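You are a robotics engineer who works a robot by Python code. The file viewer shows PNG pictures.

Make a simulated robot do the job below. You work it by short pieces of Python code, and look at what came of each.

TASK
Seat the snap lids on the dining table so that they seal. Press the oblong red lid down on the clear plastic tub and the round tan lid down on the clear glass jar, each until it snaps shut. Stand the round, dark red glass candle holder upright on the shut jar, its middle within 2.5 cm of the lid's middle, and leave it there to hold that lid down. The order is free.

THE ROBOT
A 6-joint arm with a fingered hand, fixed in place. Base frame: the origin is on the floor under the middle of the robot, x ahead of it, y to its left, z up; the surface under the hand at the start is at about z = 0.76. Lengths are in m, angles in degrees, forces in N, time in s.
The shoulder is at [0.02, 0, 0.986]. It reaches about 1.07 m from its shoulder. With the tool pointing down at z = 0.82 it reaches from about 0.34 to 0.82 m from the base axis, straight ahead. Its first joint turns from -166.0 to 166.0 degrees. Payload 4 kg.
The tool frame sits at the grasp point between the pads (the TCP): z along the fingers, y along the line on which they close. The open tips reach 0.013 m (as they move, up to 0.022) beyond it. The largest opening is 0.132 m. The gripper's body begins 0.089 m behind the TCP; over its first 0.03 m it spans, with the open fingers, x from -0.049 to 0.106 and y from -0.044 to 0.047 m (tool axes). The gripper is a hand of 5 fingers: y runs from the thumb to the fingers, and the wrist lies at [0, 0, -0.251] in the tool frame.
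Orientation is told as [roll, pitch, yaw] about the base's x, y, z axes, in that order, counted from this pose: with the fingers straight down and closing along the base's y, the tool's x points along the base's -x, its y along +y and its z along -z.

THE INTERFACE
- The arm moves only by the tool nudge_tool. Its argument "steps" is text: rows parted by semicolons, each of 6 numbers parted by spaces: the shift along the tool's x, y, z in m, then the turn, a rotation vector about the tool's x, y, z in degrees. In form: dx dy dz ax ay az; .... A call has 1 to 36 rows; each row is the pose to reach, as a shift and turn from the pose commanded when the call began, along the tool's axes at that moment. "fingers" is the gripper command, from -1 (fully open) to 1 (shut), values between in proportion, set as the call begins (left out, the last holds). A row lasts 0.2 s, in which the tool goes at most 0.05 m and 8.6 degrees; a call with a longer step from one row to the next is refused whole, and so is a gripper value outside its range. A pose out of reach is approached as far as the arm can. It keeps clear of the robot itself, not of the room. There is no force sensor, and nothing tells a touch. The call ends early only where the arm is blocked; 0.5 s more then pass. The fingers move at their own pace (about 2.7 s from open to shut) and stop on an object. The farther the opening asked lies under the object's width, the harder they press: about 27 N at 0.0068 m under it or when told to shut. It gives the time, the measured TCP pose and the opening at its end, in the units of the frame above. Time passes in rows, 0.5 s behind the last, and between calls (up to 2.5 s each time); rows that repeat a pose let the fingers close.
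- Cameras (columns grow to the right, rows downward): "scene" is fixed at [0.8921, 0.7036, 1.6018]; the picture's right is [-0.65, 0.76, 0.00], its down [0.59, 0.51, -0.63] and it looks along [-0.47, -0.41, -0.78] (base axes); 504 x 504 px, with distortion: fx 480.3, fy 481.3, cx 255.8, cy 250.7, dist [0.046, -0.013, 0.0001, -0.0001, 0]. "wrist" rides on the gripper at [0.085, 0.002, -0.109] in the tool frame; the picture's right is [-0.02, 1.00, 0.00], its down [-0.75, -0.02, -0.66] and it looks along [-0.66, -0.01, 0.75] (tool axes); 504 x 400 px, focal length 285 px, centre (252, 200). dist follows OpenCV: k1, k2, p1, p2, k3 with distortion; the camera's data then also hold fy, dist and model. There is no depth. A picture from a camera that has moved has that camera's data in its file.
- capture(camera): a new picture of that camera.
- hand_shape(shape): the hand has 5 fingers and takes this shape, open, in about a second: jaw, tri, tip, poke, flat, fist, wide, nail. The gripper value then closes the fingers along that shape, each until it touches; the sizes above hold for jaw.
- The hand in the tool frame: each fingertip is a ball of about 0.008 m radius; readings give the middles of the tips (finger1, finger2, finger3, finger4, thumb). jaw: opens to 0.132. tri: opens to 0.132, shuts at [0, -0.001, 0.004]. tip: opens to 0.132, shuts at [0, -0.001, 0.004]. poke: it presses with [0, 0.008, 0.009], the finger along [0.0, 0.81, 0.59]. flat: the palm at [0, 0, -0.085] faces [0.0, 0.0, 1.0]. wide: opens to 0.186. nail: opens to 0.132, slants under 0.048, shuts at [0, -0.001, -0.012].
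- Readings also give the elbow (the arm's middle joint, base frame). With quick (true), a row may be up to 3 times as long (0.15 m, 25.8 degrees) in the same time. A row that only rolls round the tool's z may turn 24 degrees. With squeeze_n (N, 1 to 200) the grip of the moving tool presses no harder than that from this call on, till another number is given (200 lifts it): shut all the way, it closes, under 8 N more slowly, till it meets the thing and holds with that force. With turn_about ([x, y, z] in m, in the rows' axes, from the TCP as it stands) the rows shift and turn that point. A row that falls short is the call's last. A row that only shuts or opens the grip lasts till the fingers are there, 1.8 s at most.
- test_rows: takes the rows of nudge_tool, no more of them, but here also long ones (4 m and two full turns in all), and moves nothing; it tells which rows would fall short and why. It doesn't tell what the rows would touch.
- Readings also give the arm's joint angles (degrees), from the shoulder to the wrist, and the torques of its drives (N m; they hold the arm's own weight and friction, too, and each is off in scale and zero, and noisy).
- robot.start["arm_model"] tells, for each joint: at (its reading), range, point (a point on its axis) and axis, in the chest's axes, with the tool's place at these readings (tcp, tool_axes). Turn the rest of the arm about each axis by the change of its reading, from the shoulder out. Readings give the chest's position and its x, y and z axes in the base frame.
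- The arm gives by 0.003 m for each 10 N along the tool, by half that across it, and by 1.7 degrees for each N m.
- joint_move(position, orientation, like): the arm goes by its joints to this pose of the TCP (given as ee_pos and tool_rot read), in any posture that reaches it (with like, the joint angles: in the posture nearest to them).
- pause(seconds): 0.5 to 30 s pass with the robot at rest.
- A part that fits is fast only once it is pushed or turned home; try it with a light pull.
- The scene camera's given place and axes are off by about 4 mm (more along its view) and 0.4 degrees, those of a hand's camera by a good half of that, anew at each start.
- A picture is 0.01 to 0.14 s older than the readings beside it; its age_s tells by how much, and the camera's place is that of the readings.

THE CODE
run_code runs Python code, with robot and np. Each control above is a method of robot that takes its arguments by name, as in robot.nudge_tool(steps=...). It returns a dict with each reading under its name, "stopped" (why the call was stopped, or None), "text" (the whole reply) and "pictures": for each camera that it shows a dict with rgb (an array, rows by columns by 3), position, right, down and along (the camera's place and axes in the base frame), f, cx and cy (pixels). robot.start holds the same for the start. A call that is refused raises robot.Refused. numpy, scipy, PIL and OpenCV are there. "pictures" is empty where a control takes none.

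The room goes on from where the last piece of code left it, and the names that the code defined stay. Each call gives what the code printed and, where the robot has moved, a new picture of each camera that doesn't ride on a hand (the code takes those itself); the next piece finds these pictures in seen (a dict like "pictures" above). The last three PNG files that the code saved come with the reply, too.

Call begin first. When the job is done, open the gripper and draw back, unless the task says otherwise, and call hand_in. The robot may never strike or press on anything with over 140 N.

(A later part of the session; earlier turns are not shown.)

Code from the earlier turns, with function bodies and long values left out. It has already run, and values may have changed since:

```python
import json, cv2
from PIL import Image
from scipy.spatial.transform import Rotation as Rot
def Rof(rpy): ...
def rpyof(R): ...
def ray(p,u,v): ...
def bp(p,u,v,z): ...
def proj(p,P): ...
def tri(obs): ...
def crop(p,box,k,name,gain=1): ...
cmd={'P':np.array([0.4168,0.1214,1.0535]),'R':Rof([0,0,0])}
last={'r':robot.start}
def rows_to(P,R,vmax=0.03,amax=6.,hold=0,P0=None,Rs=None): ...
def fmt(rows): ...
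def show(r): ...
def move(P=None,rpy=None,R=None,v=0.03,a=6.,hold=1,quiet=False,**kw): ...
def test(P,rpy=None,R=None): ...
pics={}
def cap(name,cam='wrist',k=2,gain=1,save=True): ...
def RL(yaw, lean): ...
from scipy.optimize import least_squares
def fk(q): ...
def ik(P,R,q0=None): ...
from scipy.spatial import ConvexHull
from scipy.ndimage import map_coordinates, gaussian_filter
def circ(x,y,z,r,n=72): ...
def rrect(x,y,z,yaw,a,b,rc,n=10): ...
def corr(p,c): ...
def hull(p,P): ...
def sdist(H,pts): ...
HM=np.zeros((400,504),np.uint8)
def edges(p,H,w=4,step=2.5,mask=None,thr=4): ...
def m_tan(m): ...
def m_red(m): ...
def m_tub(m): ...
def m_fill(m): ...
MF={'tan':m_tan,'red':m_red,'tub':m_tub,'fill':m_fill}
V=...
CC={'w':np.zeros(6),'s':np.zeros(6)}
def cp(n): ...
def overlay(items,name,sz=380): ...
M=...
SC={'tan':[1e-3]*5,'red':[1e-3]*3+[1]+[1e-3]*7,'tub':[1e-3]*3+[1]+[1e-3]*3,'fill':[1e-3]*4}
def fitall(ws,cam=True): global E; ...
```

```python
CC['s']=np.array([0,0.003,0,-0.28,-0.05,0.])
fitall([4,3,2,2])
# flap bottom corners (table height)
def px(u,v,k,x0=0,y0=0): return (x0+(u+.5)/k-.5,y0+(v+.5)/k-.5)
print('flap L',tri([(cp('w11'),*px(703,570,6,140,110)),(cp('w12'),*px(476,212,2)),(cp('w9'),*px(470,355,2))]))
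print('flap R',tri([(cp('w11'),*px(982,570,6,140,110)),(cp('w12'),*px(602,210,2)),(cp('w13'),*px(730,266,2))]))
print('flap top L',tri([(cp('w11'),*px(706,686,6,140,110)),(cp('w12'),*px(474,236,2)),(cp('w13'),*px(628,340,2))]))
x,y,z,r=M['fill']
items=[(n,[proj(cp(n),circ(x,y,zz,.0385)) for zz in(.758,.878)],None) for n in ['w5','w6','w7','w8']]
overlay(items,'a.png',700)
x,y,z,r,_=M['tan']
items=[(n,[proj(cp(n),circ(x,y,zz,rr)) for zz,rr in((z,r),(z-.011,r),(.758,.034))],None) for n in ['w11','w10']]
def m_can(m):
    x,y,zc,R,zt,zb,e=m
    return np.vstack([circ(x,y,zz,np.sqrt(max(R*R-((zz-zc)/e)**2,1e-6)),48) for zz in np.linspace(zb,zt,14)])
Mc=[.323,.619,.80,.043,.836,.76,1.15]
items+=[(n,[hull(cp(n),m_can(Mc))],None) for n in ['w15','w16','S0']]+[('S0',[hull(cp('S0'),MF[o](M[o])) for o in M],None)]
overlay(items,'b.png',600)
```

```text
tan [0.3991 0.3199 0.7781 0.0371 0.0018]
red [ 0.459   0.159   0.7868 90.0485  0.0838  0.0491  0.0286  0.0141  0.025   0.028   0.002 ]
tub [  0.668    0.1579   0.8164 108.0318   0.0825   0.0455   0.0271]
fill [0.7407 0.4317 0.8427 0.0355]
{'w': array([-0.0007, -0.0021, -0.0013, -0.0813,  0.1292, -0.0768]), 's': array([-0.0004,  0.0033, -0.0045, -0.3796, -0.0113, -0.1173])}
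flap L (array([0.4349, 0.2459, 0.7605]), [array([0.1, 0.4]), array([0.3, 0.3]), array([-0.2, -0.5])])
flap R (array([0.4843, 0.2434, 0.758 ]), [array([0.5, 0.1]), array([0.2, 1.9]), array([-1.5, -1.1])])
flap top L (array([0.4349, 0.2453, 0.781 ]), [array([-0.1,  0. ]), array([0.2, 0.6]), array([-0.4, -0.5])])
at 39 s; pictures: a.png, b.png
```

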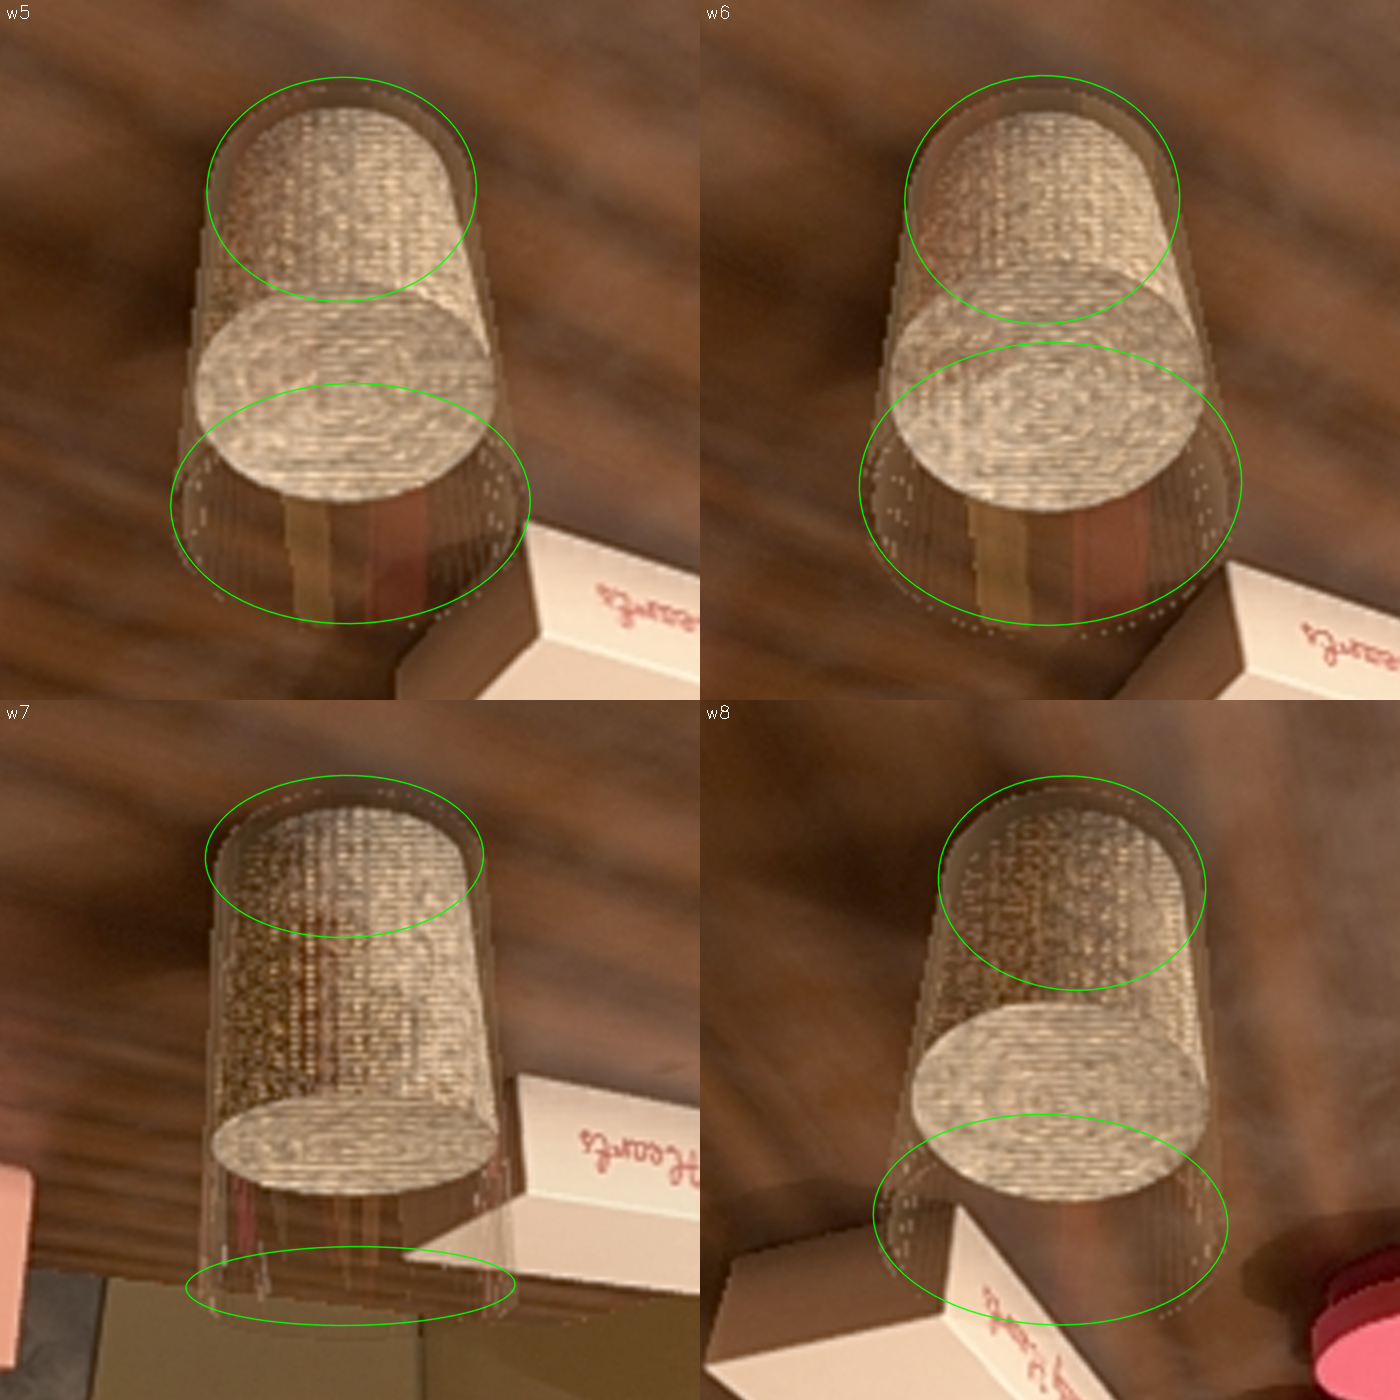

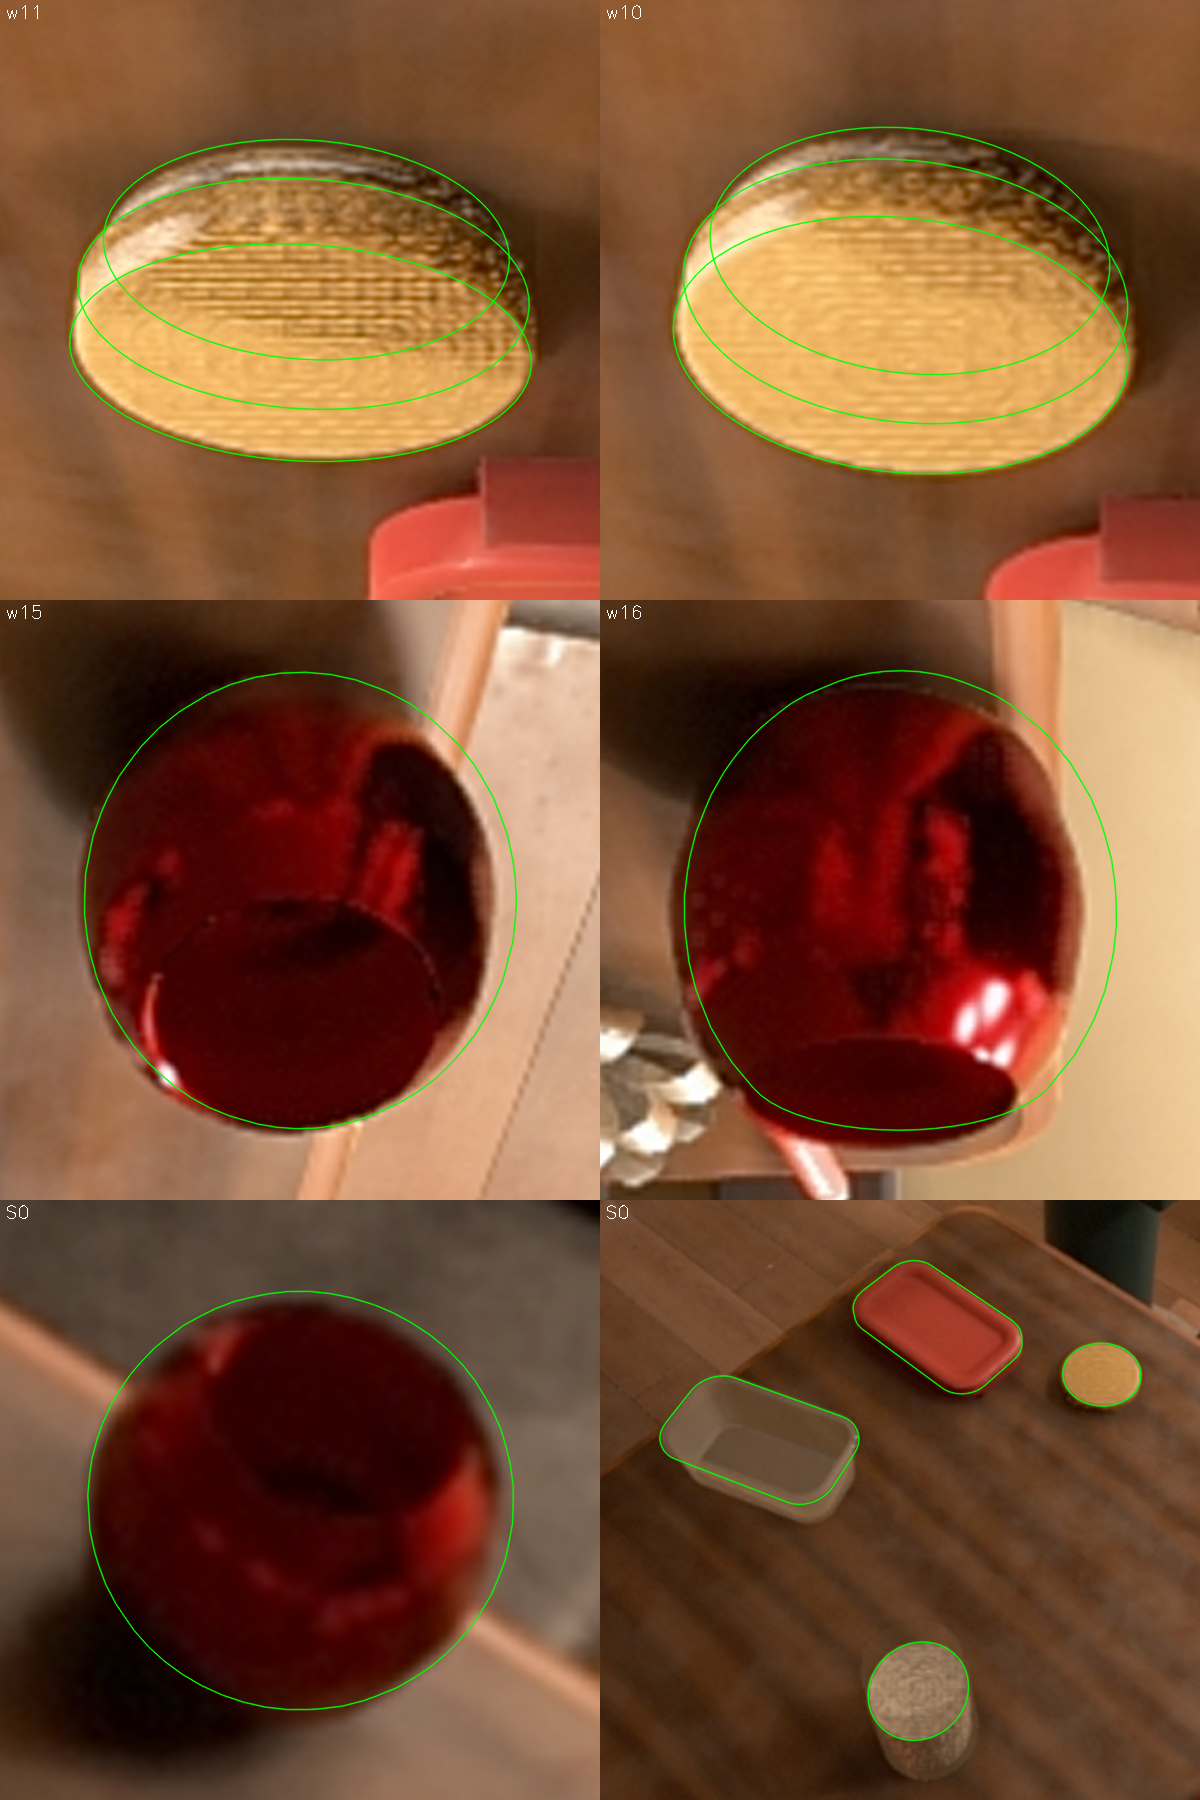

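```python
move([0.36,0.48,0.96],R=RL(70,5))
move([0.45,0.30,0.95],R=RL(0,0))
move([0.459,0.159,0.90],R=RL(-90,0))
def grip(f,n=3,**kw):
    r=robot.nudge_tool(steps=fmt([np.zeros(6)]*n),fingers=f,**kw);last['r']=r
    print('f',f,'w',r['width'],'tips',r['fingertips'],r['stopped']);return r
for f in [-.75,-.5,-.25,0,.5,1,-.8]: grip(f)
show(last['r']);print(last['r']['joint torques'])
```

```text
t 40.0 pos [0.3585, 0.478, 0.9609] rot [0.1, -5.3, 70.1] w 0.1318 err [-1.5 -2.   0.9] stop None
t 42.9 pos [0.4503, 0.2978, 0.9505] rot [0.2, 0.0, -0.2] w 0.1318 err [ 0.3 -2.2  0.5] stop None
t 46.2 pos [0.4581, 0.159, 0.8994] rot [0.2, 0.2, -90.3] w 0.1318 err [-0.9 -0.  -0.6] stop None
f -0.75 w 0.115 tips [[0.0347, 0.0661, 0.0054], [0.0127, 0.0653, 0.0056], [-0.012, 0.065, 0.0054], [-0.035, 0.0654, 0.0051], [0.001, -0.0671, 0.0039]] None
f -0.5 w 0.0988 tips [[0.0347, 0.0572, 0.0063], [0.0117, 0.0573, 0.0054], [-0.0116, 0.0569, 0.0053], [-0.0349, 0.0574, 0.0062], [0.0001, -0.0603, 0.0027]] None
f -0.25 w 0.081 tips [[0.0348, 0.0486, 0.0051], [0.0122, 0.0494, 0.0048], [-0.0119, 0.0493, 0.0047], [-0.0356, 0.0491, 0.0045], [-0.0001, -0.0509, 0.0031]] None
f 0 w 0.0657 tips [[0.0349, 0.0408, 0.0059], [0.0109, 0.0406, 0.0051], [-0.013, 0.0408, 0.0047], [-0.0346, 0.0413, 0.005], [-0.0001, -0.0435, 0.0035]] None
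f 0.5 w 0.0331 tips [[0.0351, 0.0248, 0.0055], [0.0121, 0.0251, 0.0057], [-0.0122, 0.0248, 0.0052], [-0.0348, 0.0249, 0.0048], [0.0004, -0.0266, 0.0029]] None
f 1 w 0.0 tips [[0.0338, -0.0045, 0.0016], [0.0119, 0.0031, 0.0051], [-0.0118, 0.0034, 0.0051], [-0.0354, -0.0045, 0.0011], [0.0, -0.0021, 0.0]] None
f -0.8 w 0.1177 tips [[0.0354, 0.0678, 0.0041], [0.0125, 0.066, 0.0047], [-0.0118, 0.0671, 0.0049], [-0.0351, 0.0676, 0.0053], [0.0003, -0.0686, 0.0028]] None
t 59.4 pos [0.4581, 0.1593, 0.8995] rot [0.2, 0.2, -90.0] w 0.1177 err [-0.9  0.3 -0.5] stop None
[-1.4, -20.99, 0.45, -8.15, 0.24, 0.22, 0.05]
at 59 s; pictures: scene
```

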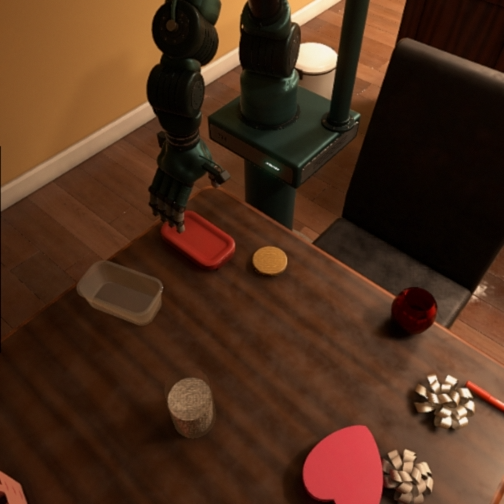

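```python
def settle(P,R,n=2,tol=0.0005):
    # corrects small steady errors between the reading and the wanted pose (free air only)
    for i in range(n):
        r=last['r'];e=np.array(P)-np.array(r['ee_pos'])
        if np.linalg.norm(e)<tol: break
        move(cmd['P']+np.clip(e,-.003,.003)*0.8,R=cmd['R'],quiet=True)
    r=last['r'];print('settled',r['ee_pos'],r['tool_rot'],'cmd',cmd['P'])
grip(-0.9)
move([0.460,0.159,0.81],R=RL(-90,0),v=.02)
move([0.460,0.159,0.782],v=.007)
cap('g1');print(last['r']['joint torques'])
```

```text
f -0.9 w 0.1249 tips [[0.0351, 0.0712, 0.0048], [0.0128, 0.0708, 0.0048], [-0.011, 0.0707, 0.0053], [-0.0352, 0.0708, 0.0047], [-0.0003, -0.0736, 0.0033]] None
t 61.9 pos [0.4591, 0.1612, 0.8088] rot [0.1, 0.1, -90.0] w 0.1251 err [-0.9  2.2 -1.2] stop None
t 63.0 pos [0.458, 0.1588, 0.781] rot [0.1, 0.2, -90.0] w 0.1251 err [-2.  -0.2 -1. ] stop None
[-1.56, -25.61, -0.03, -5.51, 0.19, 0.15, 0.01]
at 63 s; pictures: scene, g1.png
```

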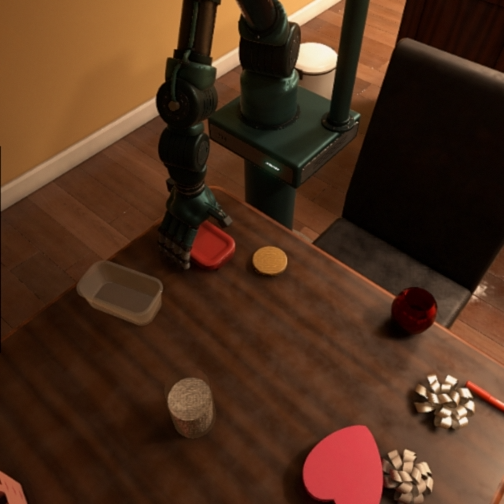

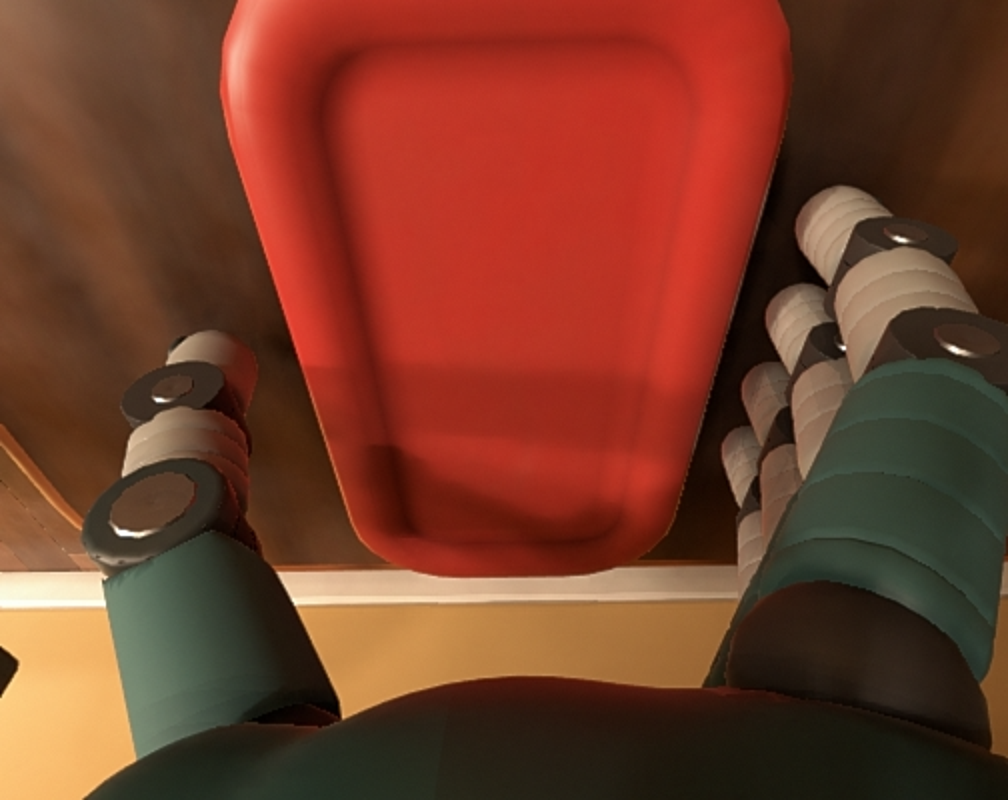

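```python
move([0.4612,0.159,0.7825])
r=grip(1,n=6,squeeze_n=14);show(r)
pg=cap('g2',save=False);rg=r
move([0.4612,0.159,0.81],v=.007);print(last['r']['fingertips'])
move([0.4612,0.159,0.88],v=.02);cap('g3');rg3=last['r']
overlay([('g1',[hull(cp('g1'),m_red(M['red']))],None),('g2',[hull(cp('g2'),m_red(M['red']))],None)],'a.png',700)
```

```text
t 63.6 pos [0.4624, 0.1583, 0.7803] rot [0.1, 0.2, -90.0] w 0.1251 err [ 1.2 -0.7 -2.2] stop None
f 1 w 0.0872 tips [[0.0349, 0.0516, 0.0055], [0.0125, 0.0507, 0.005], [-0.0122, 0.0508, 0.005], [-0.0348, 0.0508, 0.0055], [0.0, -0.0598, 0.0024]] None
t 66.2 pos [0.4624, 0.1583, 0.7803] rot [0.2, 0.2, -90.0] w 0.0872 err [ 1.2 -0.7 -2.2] stop None
t 67.5 pos [0.4605, 0.1583, 0.8091] rot [0.2, 0.2, -90.0] w 0.0863 err [-0.7 -0.7 -0.9] stop None
[[0.0349, 0.0516, 0.0055], [0.0125, 0.0507, 0.005], [-0.0122, 0.0508, 0.005], [-0.0348, 0.0508, 0.0055], [0.0, -0.0598, 0.0024]]
t 68.7 pos [0.4601, 0.1581, 0.8819] rot [0.2, 0.2, -90.0] w 0.0863 err [-1.1 -0.9  1.9] stop None
at 69 s; pictures: scene, g3.png, a.png
```

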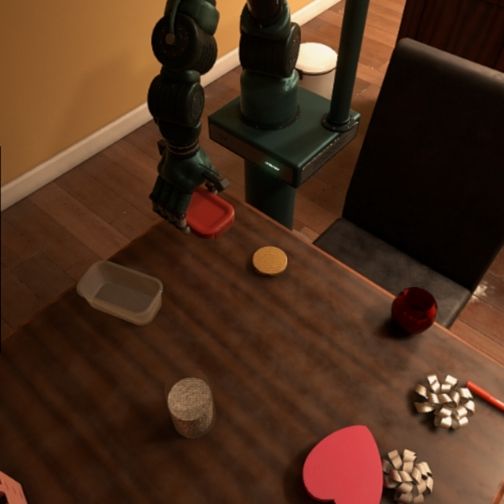

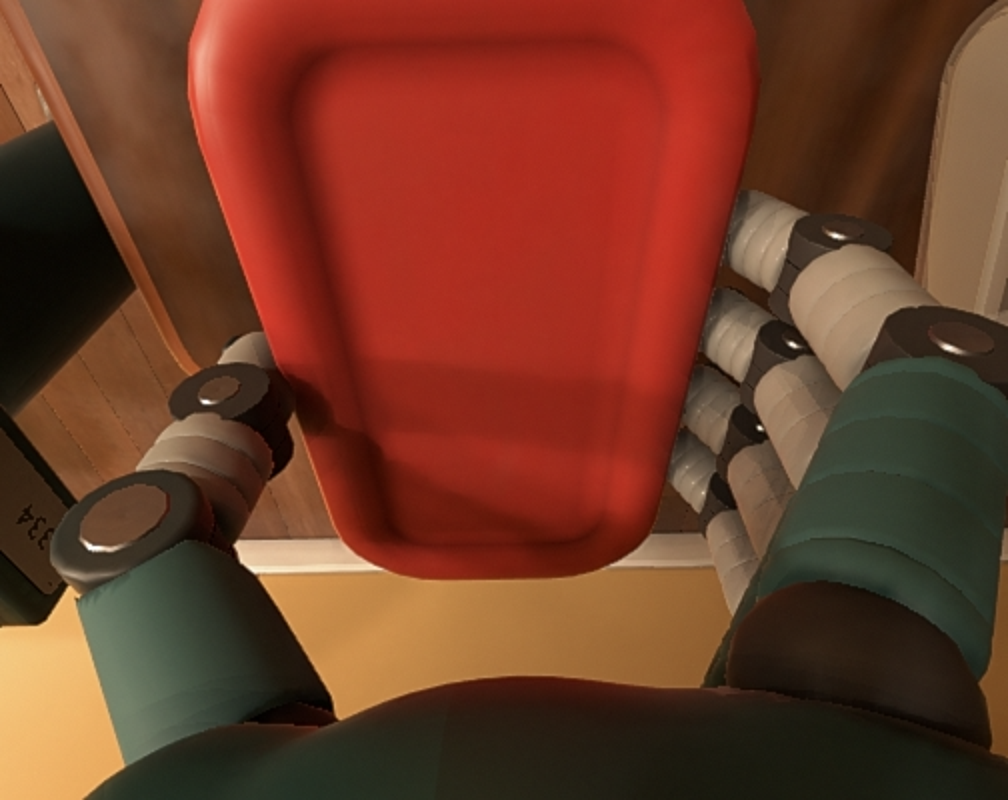

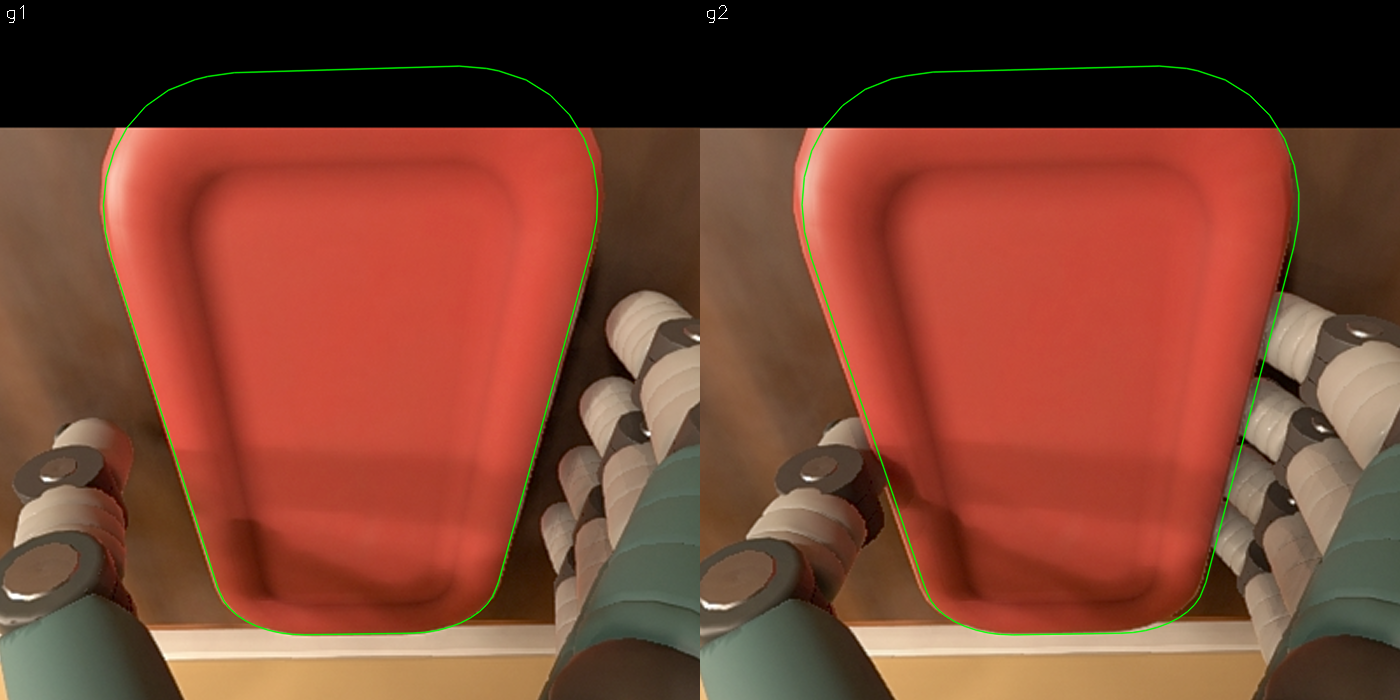

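```python
def toolpose(p):
    # tool pose at the time of a wrist picture, from the camera's given pose
    B=np.c_[p['right'],p['down'],p['along']];U,_,Vt=np.linalg.svd(B);B=U@Vt
    R=B@BT.T;return p['position']-R@CT,R
Rg=Rof(rg3['tool_rot']);p=pics['g3'];BT=Rg.T@np.c_[p['right'],p['down'],p['along']];U,_,Vt=np.linalg.svd(BT);BT=U@Vt;CT=Rg.T@(p['position']-np.array(rg3['ee_pos']))
print(CT,BT)
def redpts():
    m=np.array(M['red']);m[:4]=0;return m_red(m)
def fitpose(loc,P0,Rs,views,ws=(8,5,3,2),sig=(.005,.005,.003,3,3,3),masks={}):
    x=np.zeros(6);sg=np.array(sig)
    pts=lambda x:(Rot.from_rotvec(x[3:]*sg[3:],degrees=True).as_matrix()@Rs@loc.T).T+P0+x[:3]*sg[:3]
    for w in ws:
        E={n:edges(pics[n],hull(cp(n),pts(x)),w=w if 'dist' not in pics[n] else max(1.75,w/2.5),mask=masks.get(n)) for n in views}
        def f(x):
            d=np.concatenate([sdist(hull(cp(n),pts(x)),E[n]) for n in views]);c=max(.6,w/4)
            return np.r_[np.sign(d)*np.sqrt(np.log1p((d/c)**2))*.5,x]
        x=least_squares(f,x).x
    return P0+x[:3]*sg[:3],Rot.from_rotvec(x[3:]*sg[3:],degrees=True).as_matrix()@Rs,pts(x)
Rz=lambda a:Rot.from_euler('z',a,degrees=True).as_matrix()
eul=lambda R:Rot.from_matrix(R).as_euler('xyz',degrees=True)
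P,Rr,_=fitpose(redpts(),np.array(M['red'][:3]),Rz(90),['g1']);print('g1',P,eul(Rr))
P,Rr,_=fitpose(redpts(),np.array(M['red'][:3]),Rz(90),['g2']);print('g2',P,eul(Rr))
T,Rt=toolpose(pics['g2']);print(' in tool',Rt.T@(P-T))
T,Rt=toolpose(pics['g3'])
P,Rr,pt=fitpose(redpts(),T+[-.004,0,.006],Rz(90),['g3']);print('g3',P,eul(Rr),Rt.T@(P-T))
redT=(Rt.T@(P-T),Rt.T@Rr)
def tool_for(Pobj,Robj,rel):
    R=Robj@rel[1].T;return np.array(Pobj)-R@rel[0],R
Pt,Rt2=tool_for([.668,.158,.8164+.007+.06],Rz(108.0),redT);print(Pt,rpyof(Rt2))
move(Pt,R=Rt2,v=.025)
cap('h1');cap('hs1','scene',save=False)
T,Rt=toolpose(pics['h1'])
P,Rr,pt=fitpose(redpts(),T+Rt@redT[0],Rt@redT[1],['h1']);print('h1',P,eul(Rr),Rt.T@(P-T))
overlay([('h1',[hull(cp('h1'),pt),hull(cp('h1'),m_tub(M['tub']))],None),('hs1',[hull(cp('hs1'),pt),hull(cp('hs1'),m_tub(M['tub']))],None)],'a.png',700)
```

```text
[ 0.0856  0.0008 -0.1079] [[-0.0219 -0.7507 -0.6603]
 [ 0.9998 -0.0165 -0.0144]
 [-0.0001 -0.6605  0.7509]]
g1 [0.4591 0.1606 0.7883] [-0.0916  0.0651 89.8158]
g2 [0.4578 0.1604 0.7869] [ 0.8102  0.2405 89.8482]
 in tool [ 0.0016 -0.005  -0.0055]
g3 [0.4542 0.1592 0.8865] [-0.0786  0.4304 90.4071] [ 0.0011 -0.0059 -0.0047]
[0.674  0.1588 0.8787] [  0.1183   0.6298 -72.408 ]
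t 71.0 pos [0.6738, 0.1573, 0.8774] rot [0.2, 0.9, -72.4] w 0.0863 err [-0.2 -1.5 -1.3] stop None
h1 [0.6682 0.1581 0.8835] [  1.0455  -0.523  107.3767] [ 0.0017 -0.0054 -0.0054]
at 71 s; pictures: scene, h1.png, a.png
```

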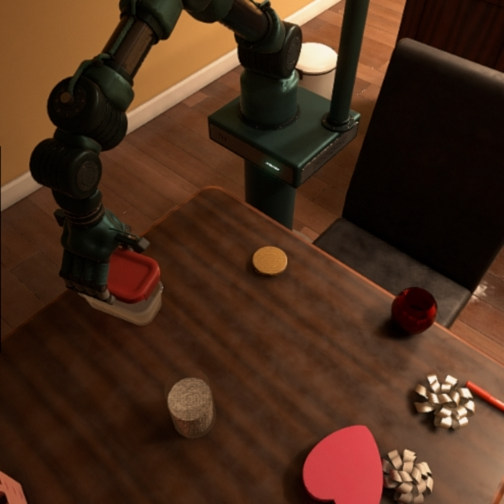

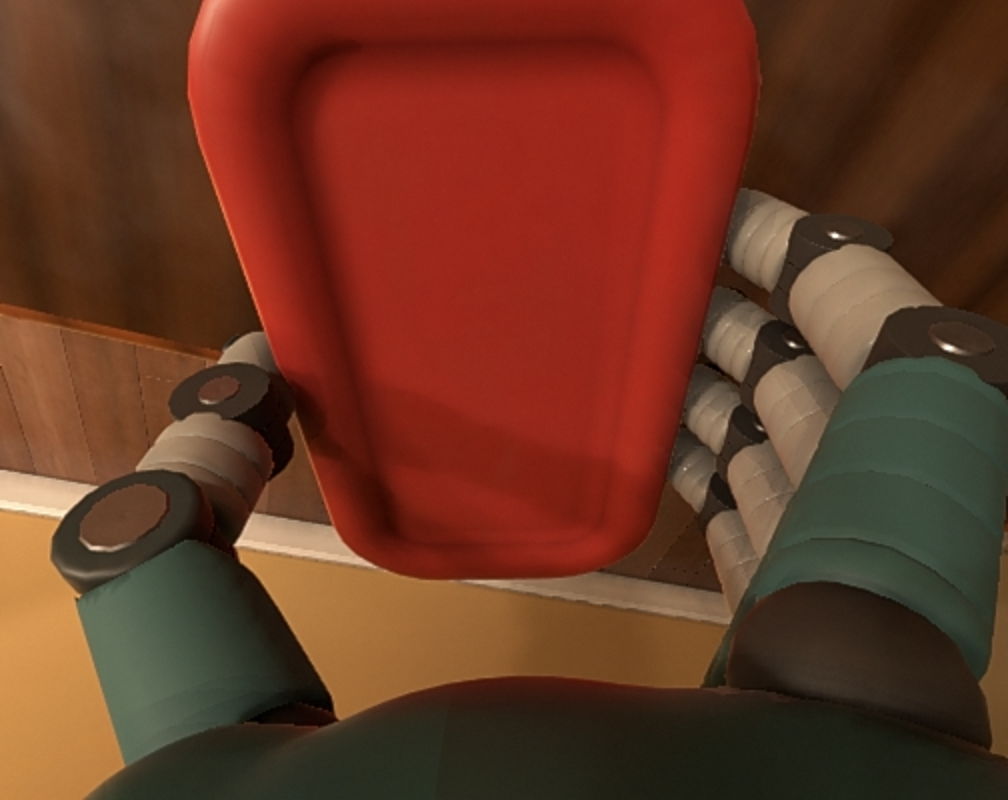

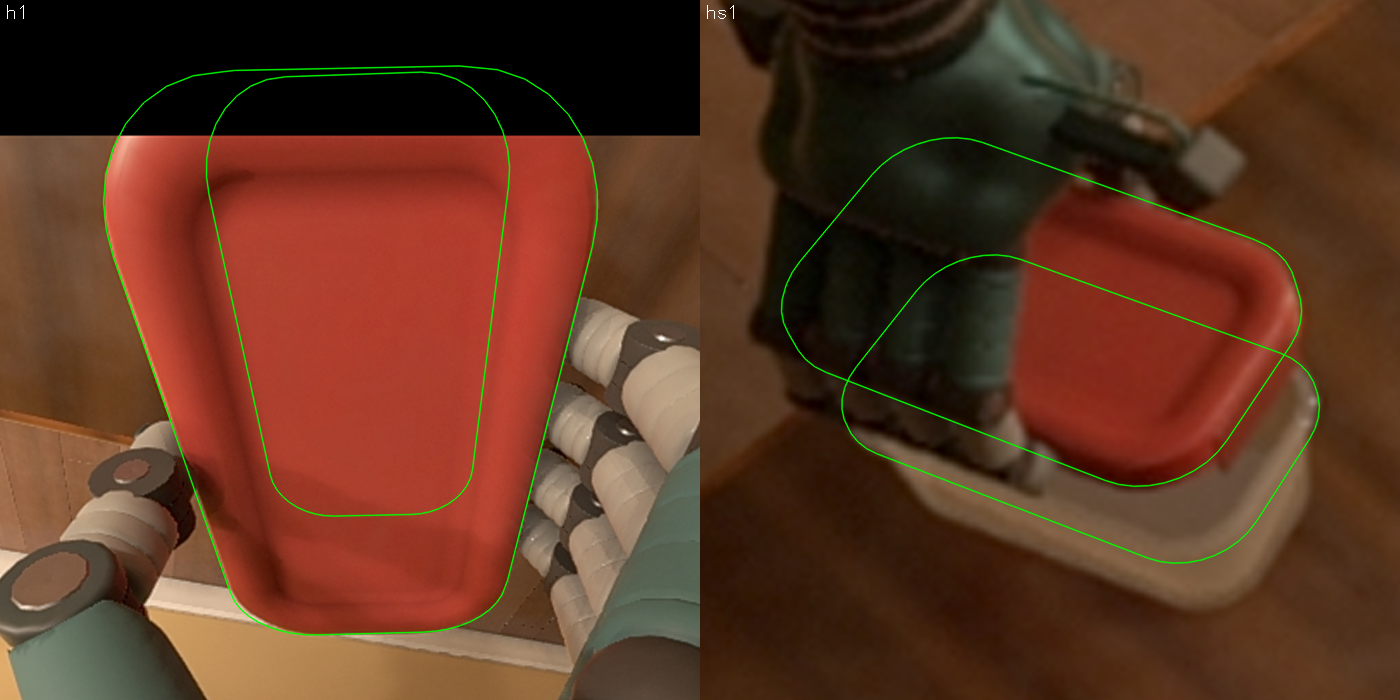

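```python
def imshift(a,b,box):
    x0,y0,x1,y1=box
    A=pics[a]['rgb'].astype(float);B=pics[b]['rgb'].astype(float)
    return np.abs(A-B)[y0:y1,x0:x1].mean()
def redmask(n):
    a=pics[n]['rgb'].astype(float);m=((a[...,0]>2.9*a[...,1])&(a[...,0]>90)).astype(np.uint8)
    m=cv2.morphologyEx(m,cv2.MORPH_OPEN,np.ones((3,3)));yy,xx=np.nonzero(m[:330])
    return len(xx),xx.mean().round(1),yy.mean().round(1),np.nonzero(m[:330,250])[0].max()
Rr0=Rof([0,0.2,-72])
for z in [.85,.84,.834,.828,.824]:
    r=move([.6735,.1587,z],R=Rr0,v=.006);cap('d',save=False);print('   ',redmask('d'),r['joint torques'])
cap('d1');cap('ds1','scene',save=False)
crop(pics['ds1'],(60,220,190,340),7,'a.png',1.5)
```

```text
t 72.4 pos [0.6741, 0.1571, 0.8491] rot [-0.1, 0.3, -72.0] w 0.0863 err [ 0.6 -1.6 -0.9] stop None
    (60514, np.float64(244.9), np.float64(125.0), np.int64(288)) [-1.48, -32.9, 0.48, -9.01, 0.17, 0.1, 0.17]
t 73.0 pos [0.6741, 0.158, 0.8403] rot [-0.1, 0.3, -72.0] w 0.0863 err [ 0.6 -0.7  0.3] stop None
    (60304, np.float64(245.2), np.float64(124.8), np.int64(288)) [-1.16, -33.04, 0.73, -8.93, 0.19, 0.15, 0.08]
t 73.6 pos [0.6726, 0.158, 0.8341] rot [-0.1, 0.3, -72.0] w 0.0863 err [-0.9 -0.7  0.1] stop None
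    (61812, np.float64(243.7), np.float64(125.6), np.int64(288)) [-1.34, -32.63, 0.69, -8.86, 0.21, 0.18, 0.0]
t 74.1 pos [0.6706, 0.1577, 0.8286] rot [-0.1, 0.3, -72.0] w 0.0863 err [-2.9 -1.   0.6] stop None
    (61005, np.float64(244.5), np.float64(125.1), np.int64(288)) [-1.55, -33.0, 0.66, -9.15, 0.13, 0.16, 0.07]
t 74.6 pos [0.6728, 0.1572, 0.8237] rot [-0.1, 0.3, -72.0] w 0.0863 err [-0.7 -1.5 -0.3] stop None
    (60956, np.float64(244.5), np.float64(125.0), np.int64(288)) [-1.45, -33.58, 0.44, -8.92, 0.2, 0.12, 0.11]
at 75 s; pictures: scene, d1.png, a.png
```

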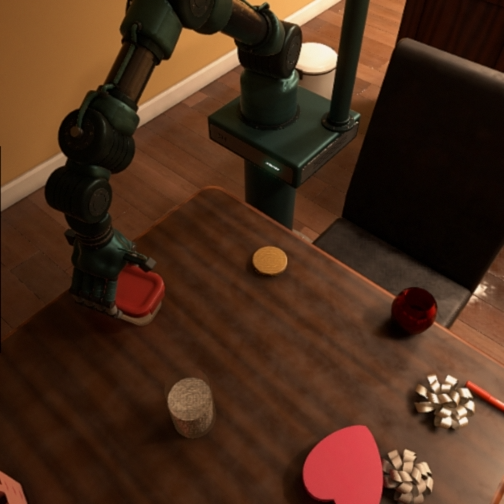

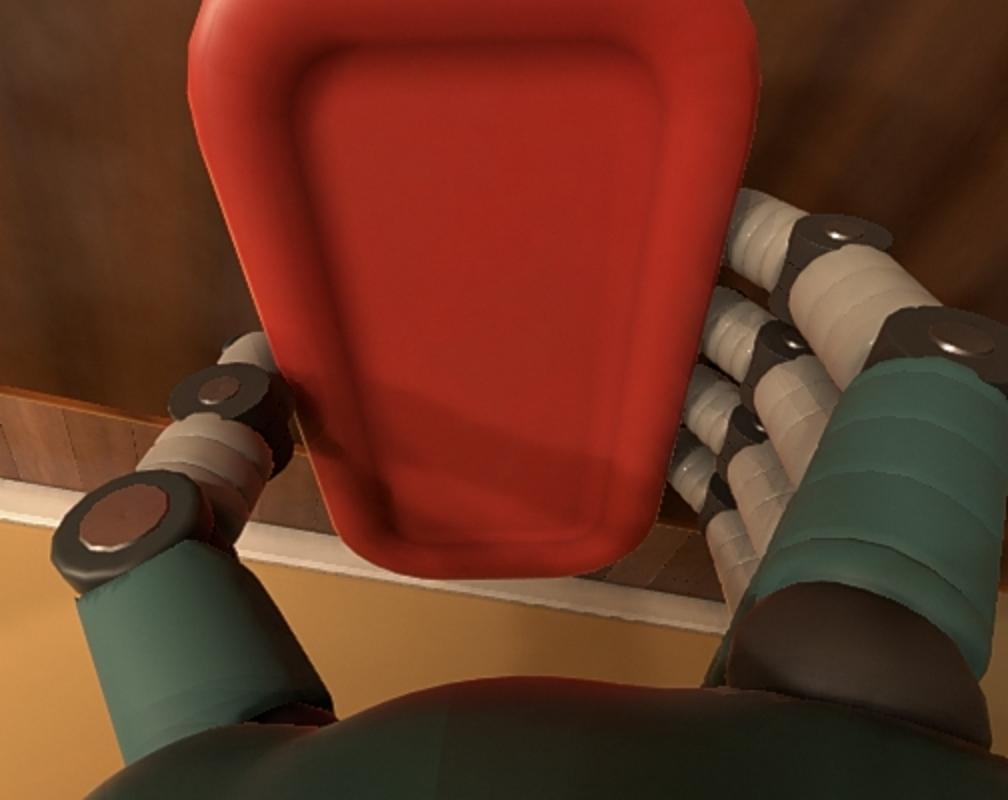

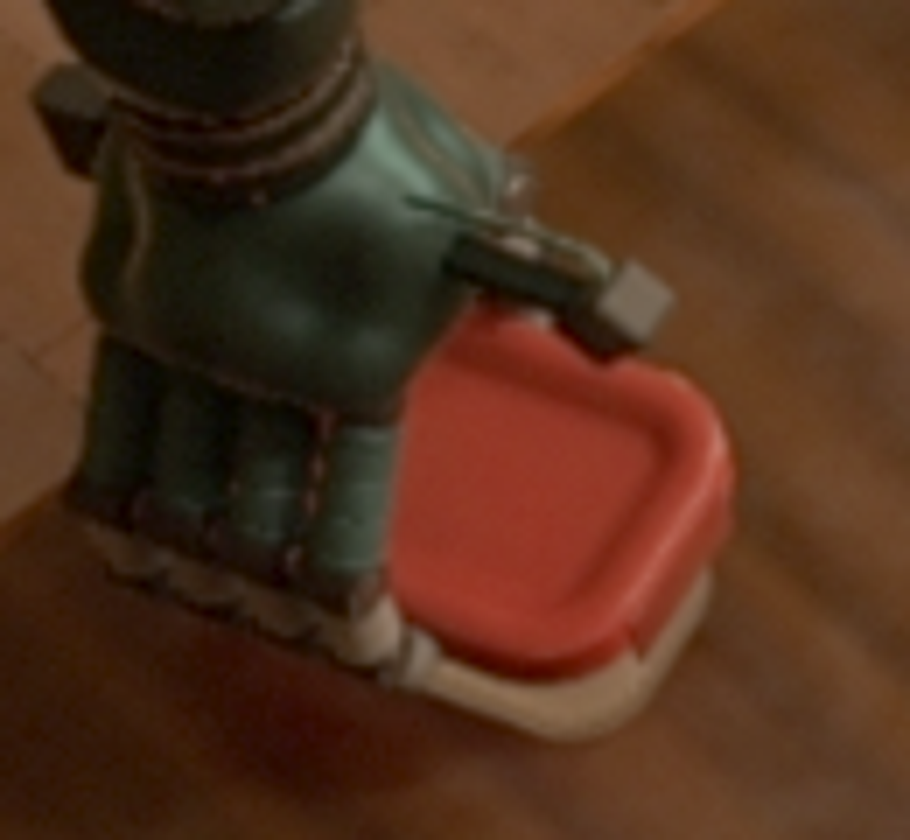

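```python
for z in [.822,.820,.818,.816]:
    r=move([.674,.1593,z],R=Rr0,v=.006);cap('d',save=False);print('   ',redmask('d'),r['joint torques'],r['fingertips'][1],r['fingertips'][4])
    if r['joint torques'][1]>-29.5: break
cap('d2');cap('ds2','scene',save=False)
crop(pics['ds2'],(60,220,190,340),7,'a.png',1.5)
```

```text
t 75.1 pos [0.6733, 0.1585, 0.8218] rot [-0.1, 0.3, -72.0] w 0.0862 err [-0.7 -0.8 -0.2] stop None
    (62569, np.float64(243.0), np.float64(125.9), np.int64(288)) [-1.63, -33.45, 0.65, -8.84, 0.26, 0.14, 0.02] [0.0125, 0.0507, 0.005] [0.0, -0.0598, 0.0024]
t 75.6 pos [0.674, 0.1582, 0.8209] rot [-0.1, 0.3, -72.0] w 0.0862 err [ 0.  -1.1  0.9] stop None
    (61244, np.float64(244.2), np.float64(125.2), np.int64(288)) [-2.31, -33.0, 0.86, -8.38, 0.13, 0.22, 0.06] [0.0125, 0.0507, 0.005] [0.0, -0.0598, 0.0024]
t 76.2 pos [0.6742, 0.1585, 0.8204] rot [0.3, 0.2, -72.0] w 0.0861 err [ 0.2 -0.8  2.4] stop None
    (62874, np.float64(242.8), np.float64(126.0), np.int64(288)) [-2.39, -29.79, 0.85, -7.85, 0.07, 0.0, 0.15] [0.0117, 0.0502, 0.0049] [0.0, -0.0598, 0.0024]
t 76.8 pos [0.6743, 0.1588, 0.8199] rot [0.3, 0.2, -72.0] w 0.0856 err [ 0.3 -0.5  3.9] stop None
    (62049, np.float64(243.0), np.float64(125.6), np.int64(289)) [-1.81, -27.11, 0.51, -6.6, 0.16, -0.24, 0.01] [0.0117, 0.0502, 0.0049] [0.0, -0.0598, 0.0024]
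at 77 s; pictures: scene, d2.png, a.png
```

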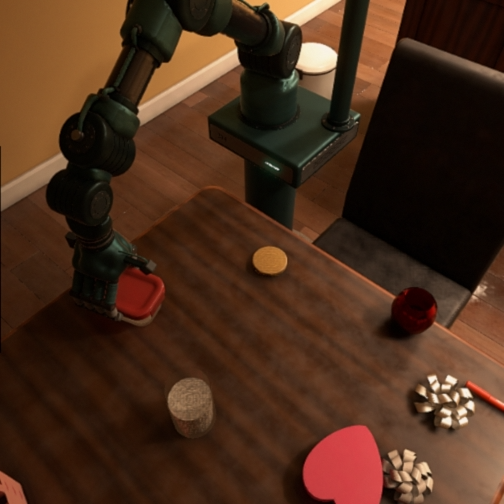

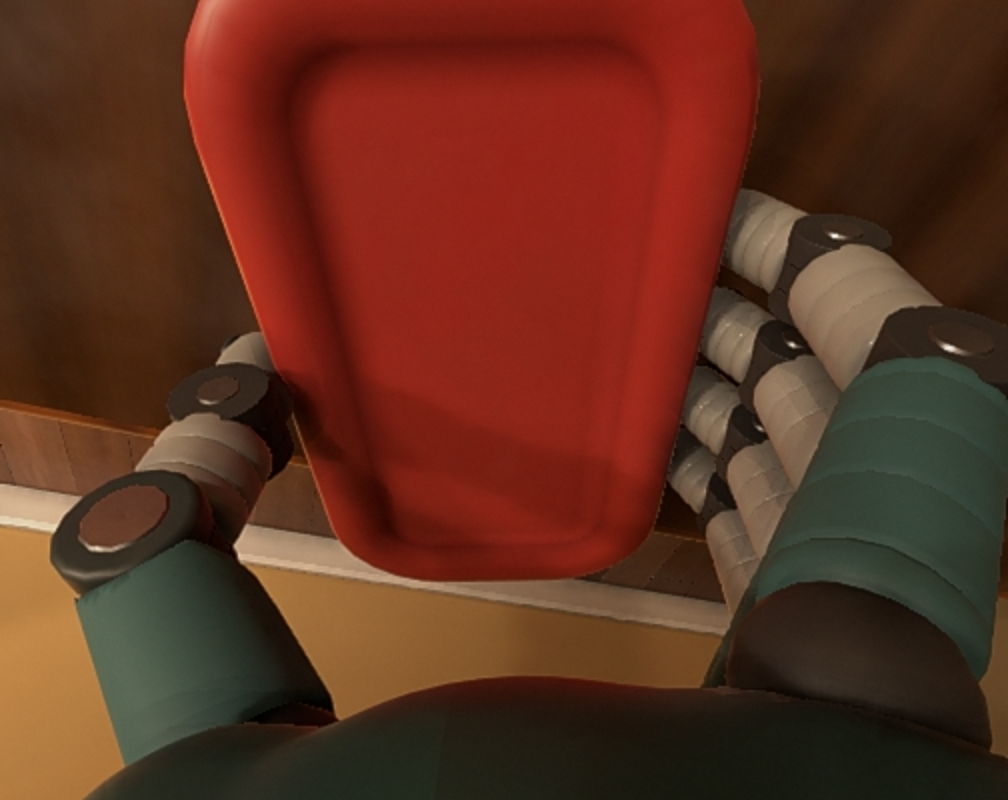

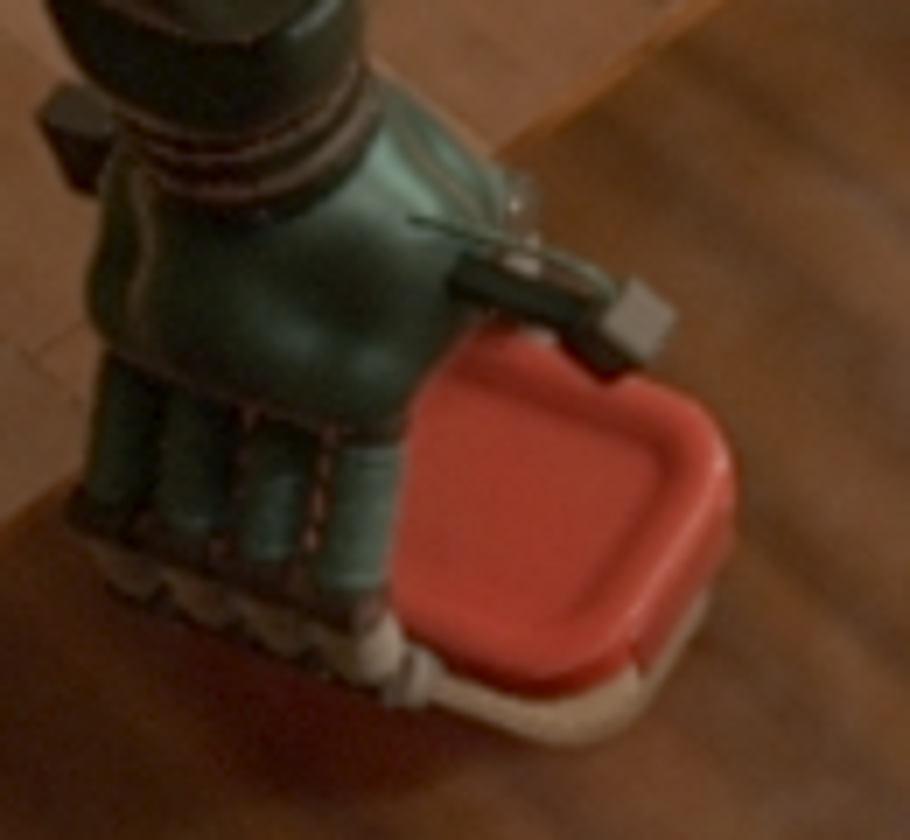

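```python
move([.674,.1593,.820])
grip(-0.9,n=5)
move([.674,.1593,.89],v=.015)
move([0.64,0.22,0.92],R=RL(-72,0)); cap('e1',save=False);cap('es1','scene',save=False)
move([0.62,0.16,0.90],[0,0,0]); cap('e2',save=False)
move([0.57,0.13,0.865],R=RL(18,22)); cap('e3',save=False);cap('es2','scene',save=False)
P,Rr,pt=fitpose(redpts(),np.array([.668,.158,.8265]),Rz(108),['e1','e2','e3'],ws=(5,3,2),masks={n:HM for n in['e1','e2','e3']});print(P,eul(Rr))
overlay([(n,[hull(cp(n),pt)],None) for n in ['e1','e2','e3','es2']],'a.png',700)
crop(pics['e3'],(130,100,380,300),5,'b.png',1.4)
```

```text
t 77.4 pos [0.6741, 0.1586, 0.8204] rot [0.3, 0.2, -72.0] w 0.0855 err [ 0.1 -0.7  0.4] stop None
f -0.9 w 0.1243 tips [[0.0352, 0.0709, 0.0048], [0.0118, 0.0706, 0.0054], [-0.0125, 0.0718, 0.0053], [-0.0348, 0.0712, 0.0046], [-0.0002, -0.0735, 0.0027]] None
t 81.7 pos [0.674, 0.1583, 0.8909] rot [0.0, 0.1, -72.0] w 0.1243 err [ 0.  -1.   0.9] stop None
t 82.8 pos [0.6398, 0.2172, 0.9177] rot [0.0, 0.0, -72.0] w 0.1243 err [-0.2 -2.8 -2.3] stop None
t 85.6 pos [0.6198, 0.1608, 0.9005] rot [0.3, -0.1, -0.2] w 0.1243 err [-0.2  0.8  0.5] stop None
t 87.1 pos [0.5706, 0.1292, 0.8649] rot [0.1, -21.9, 18.0] w 0.1243 err [ 0.6 -0.8 -0.1] stop None
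[0.6683 0.1586 0.8267] [ -1.8067   0.081  107.8836]
at 87 s; pictures: scene, a.png, b.png
```

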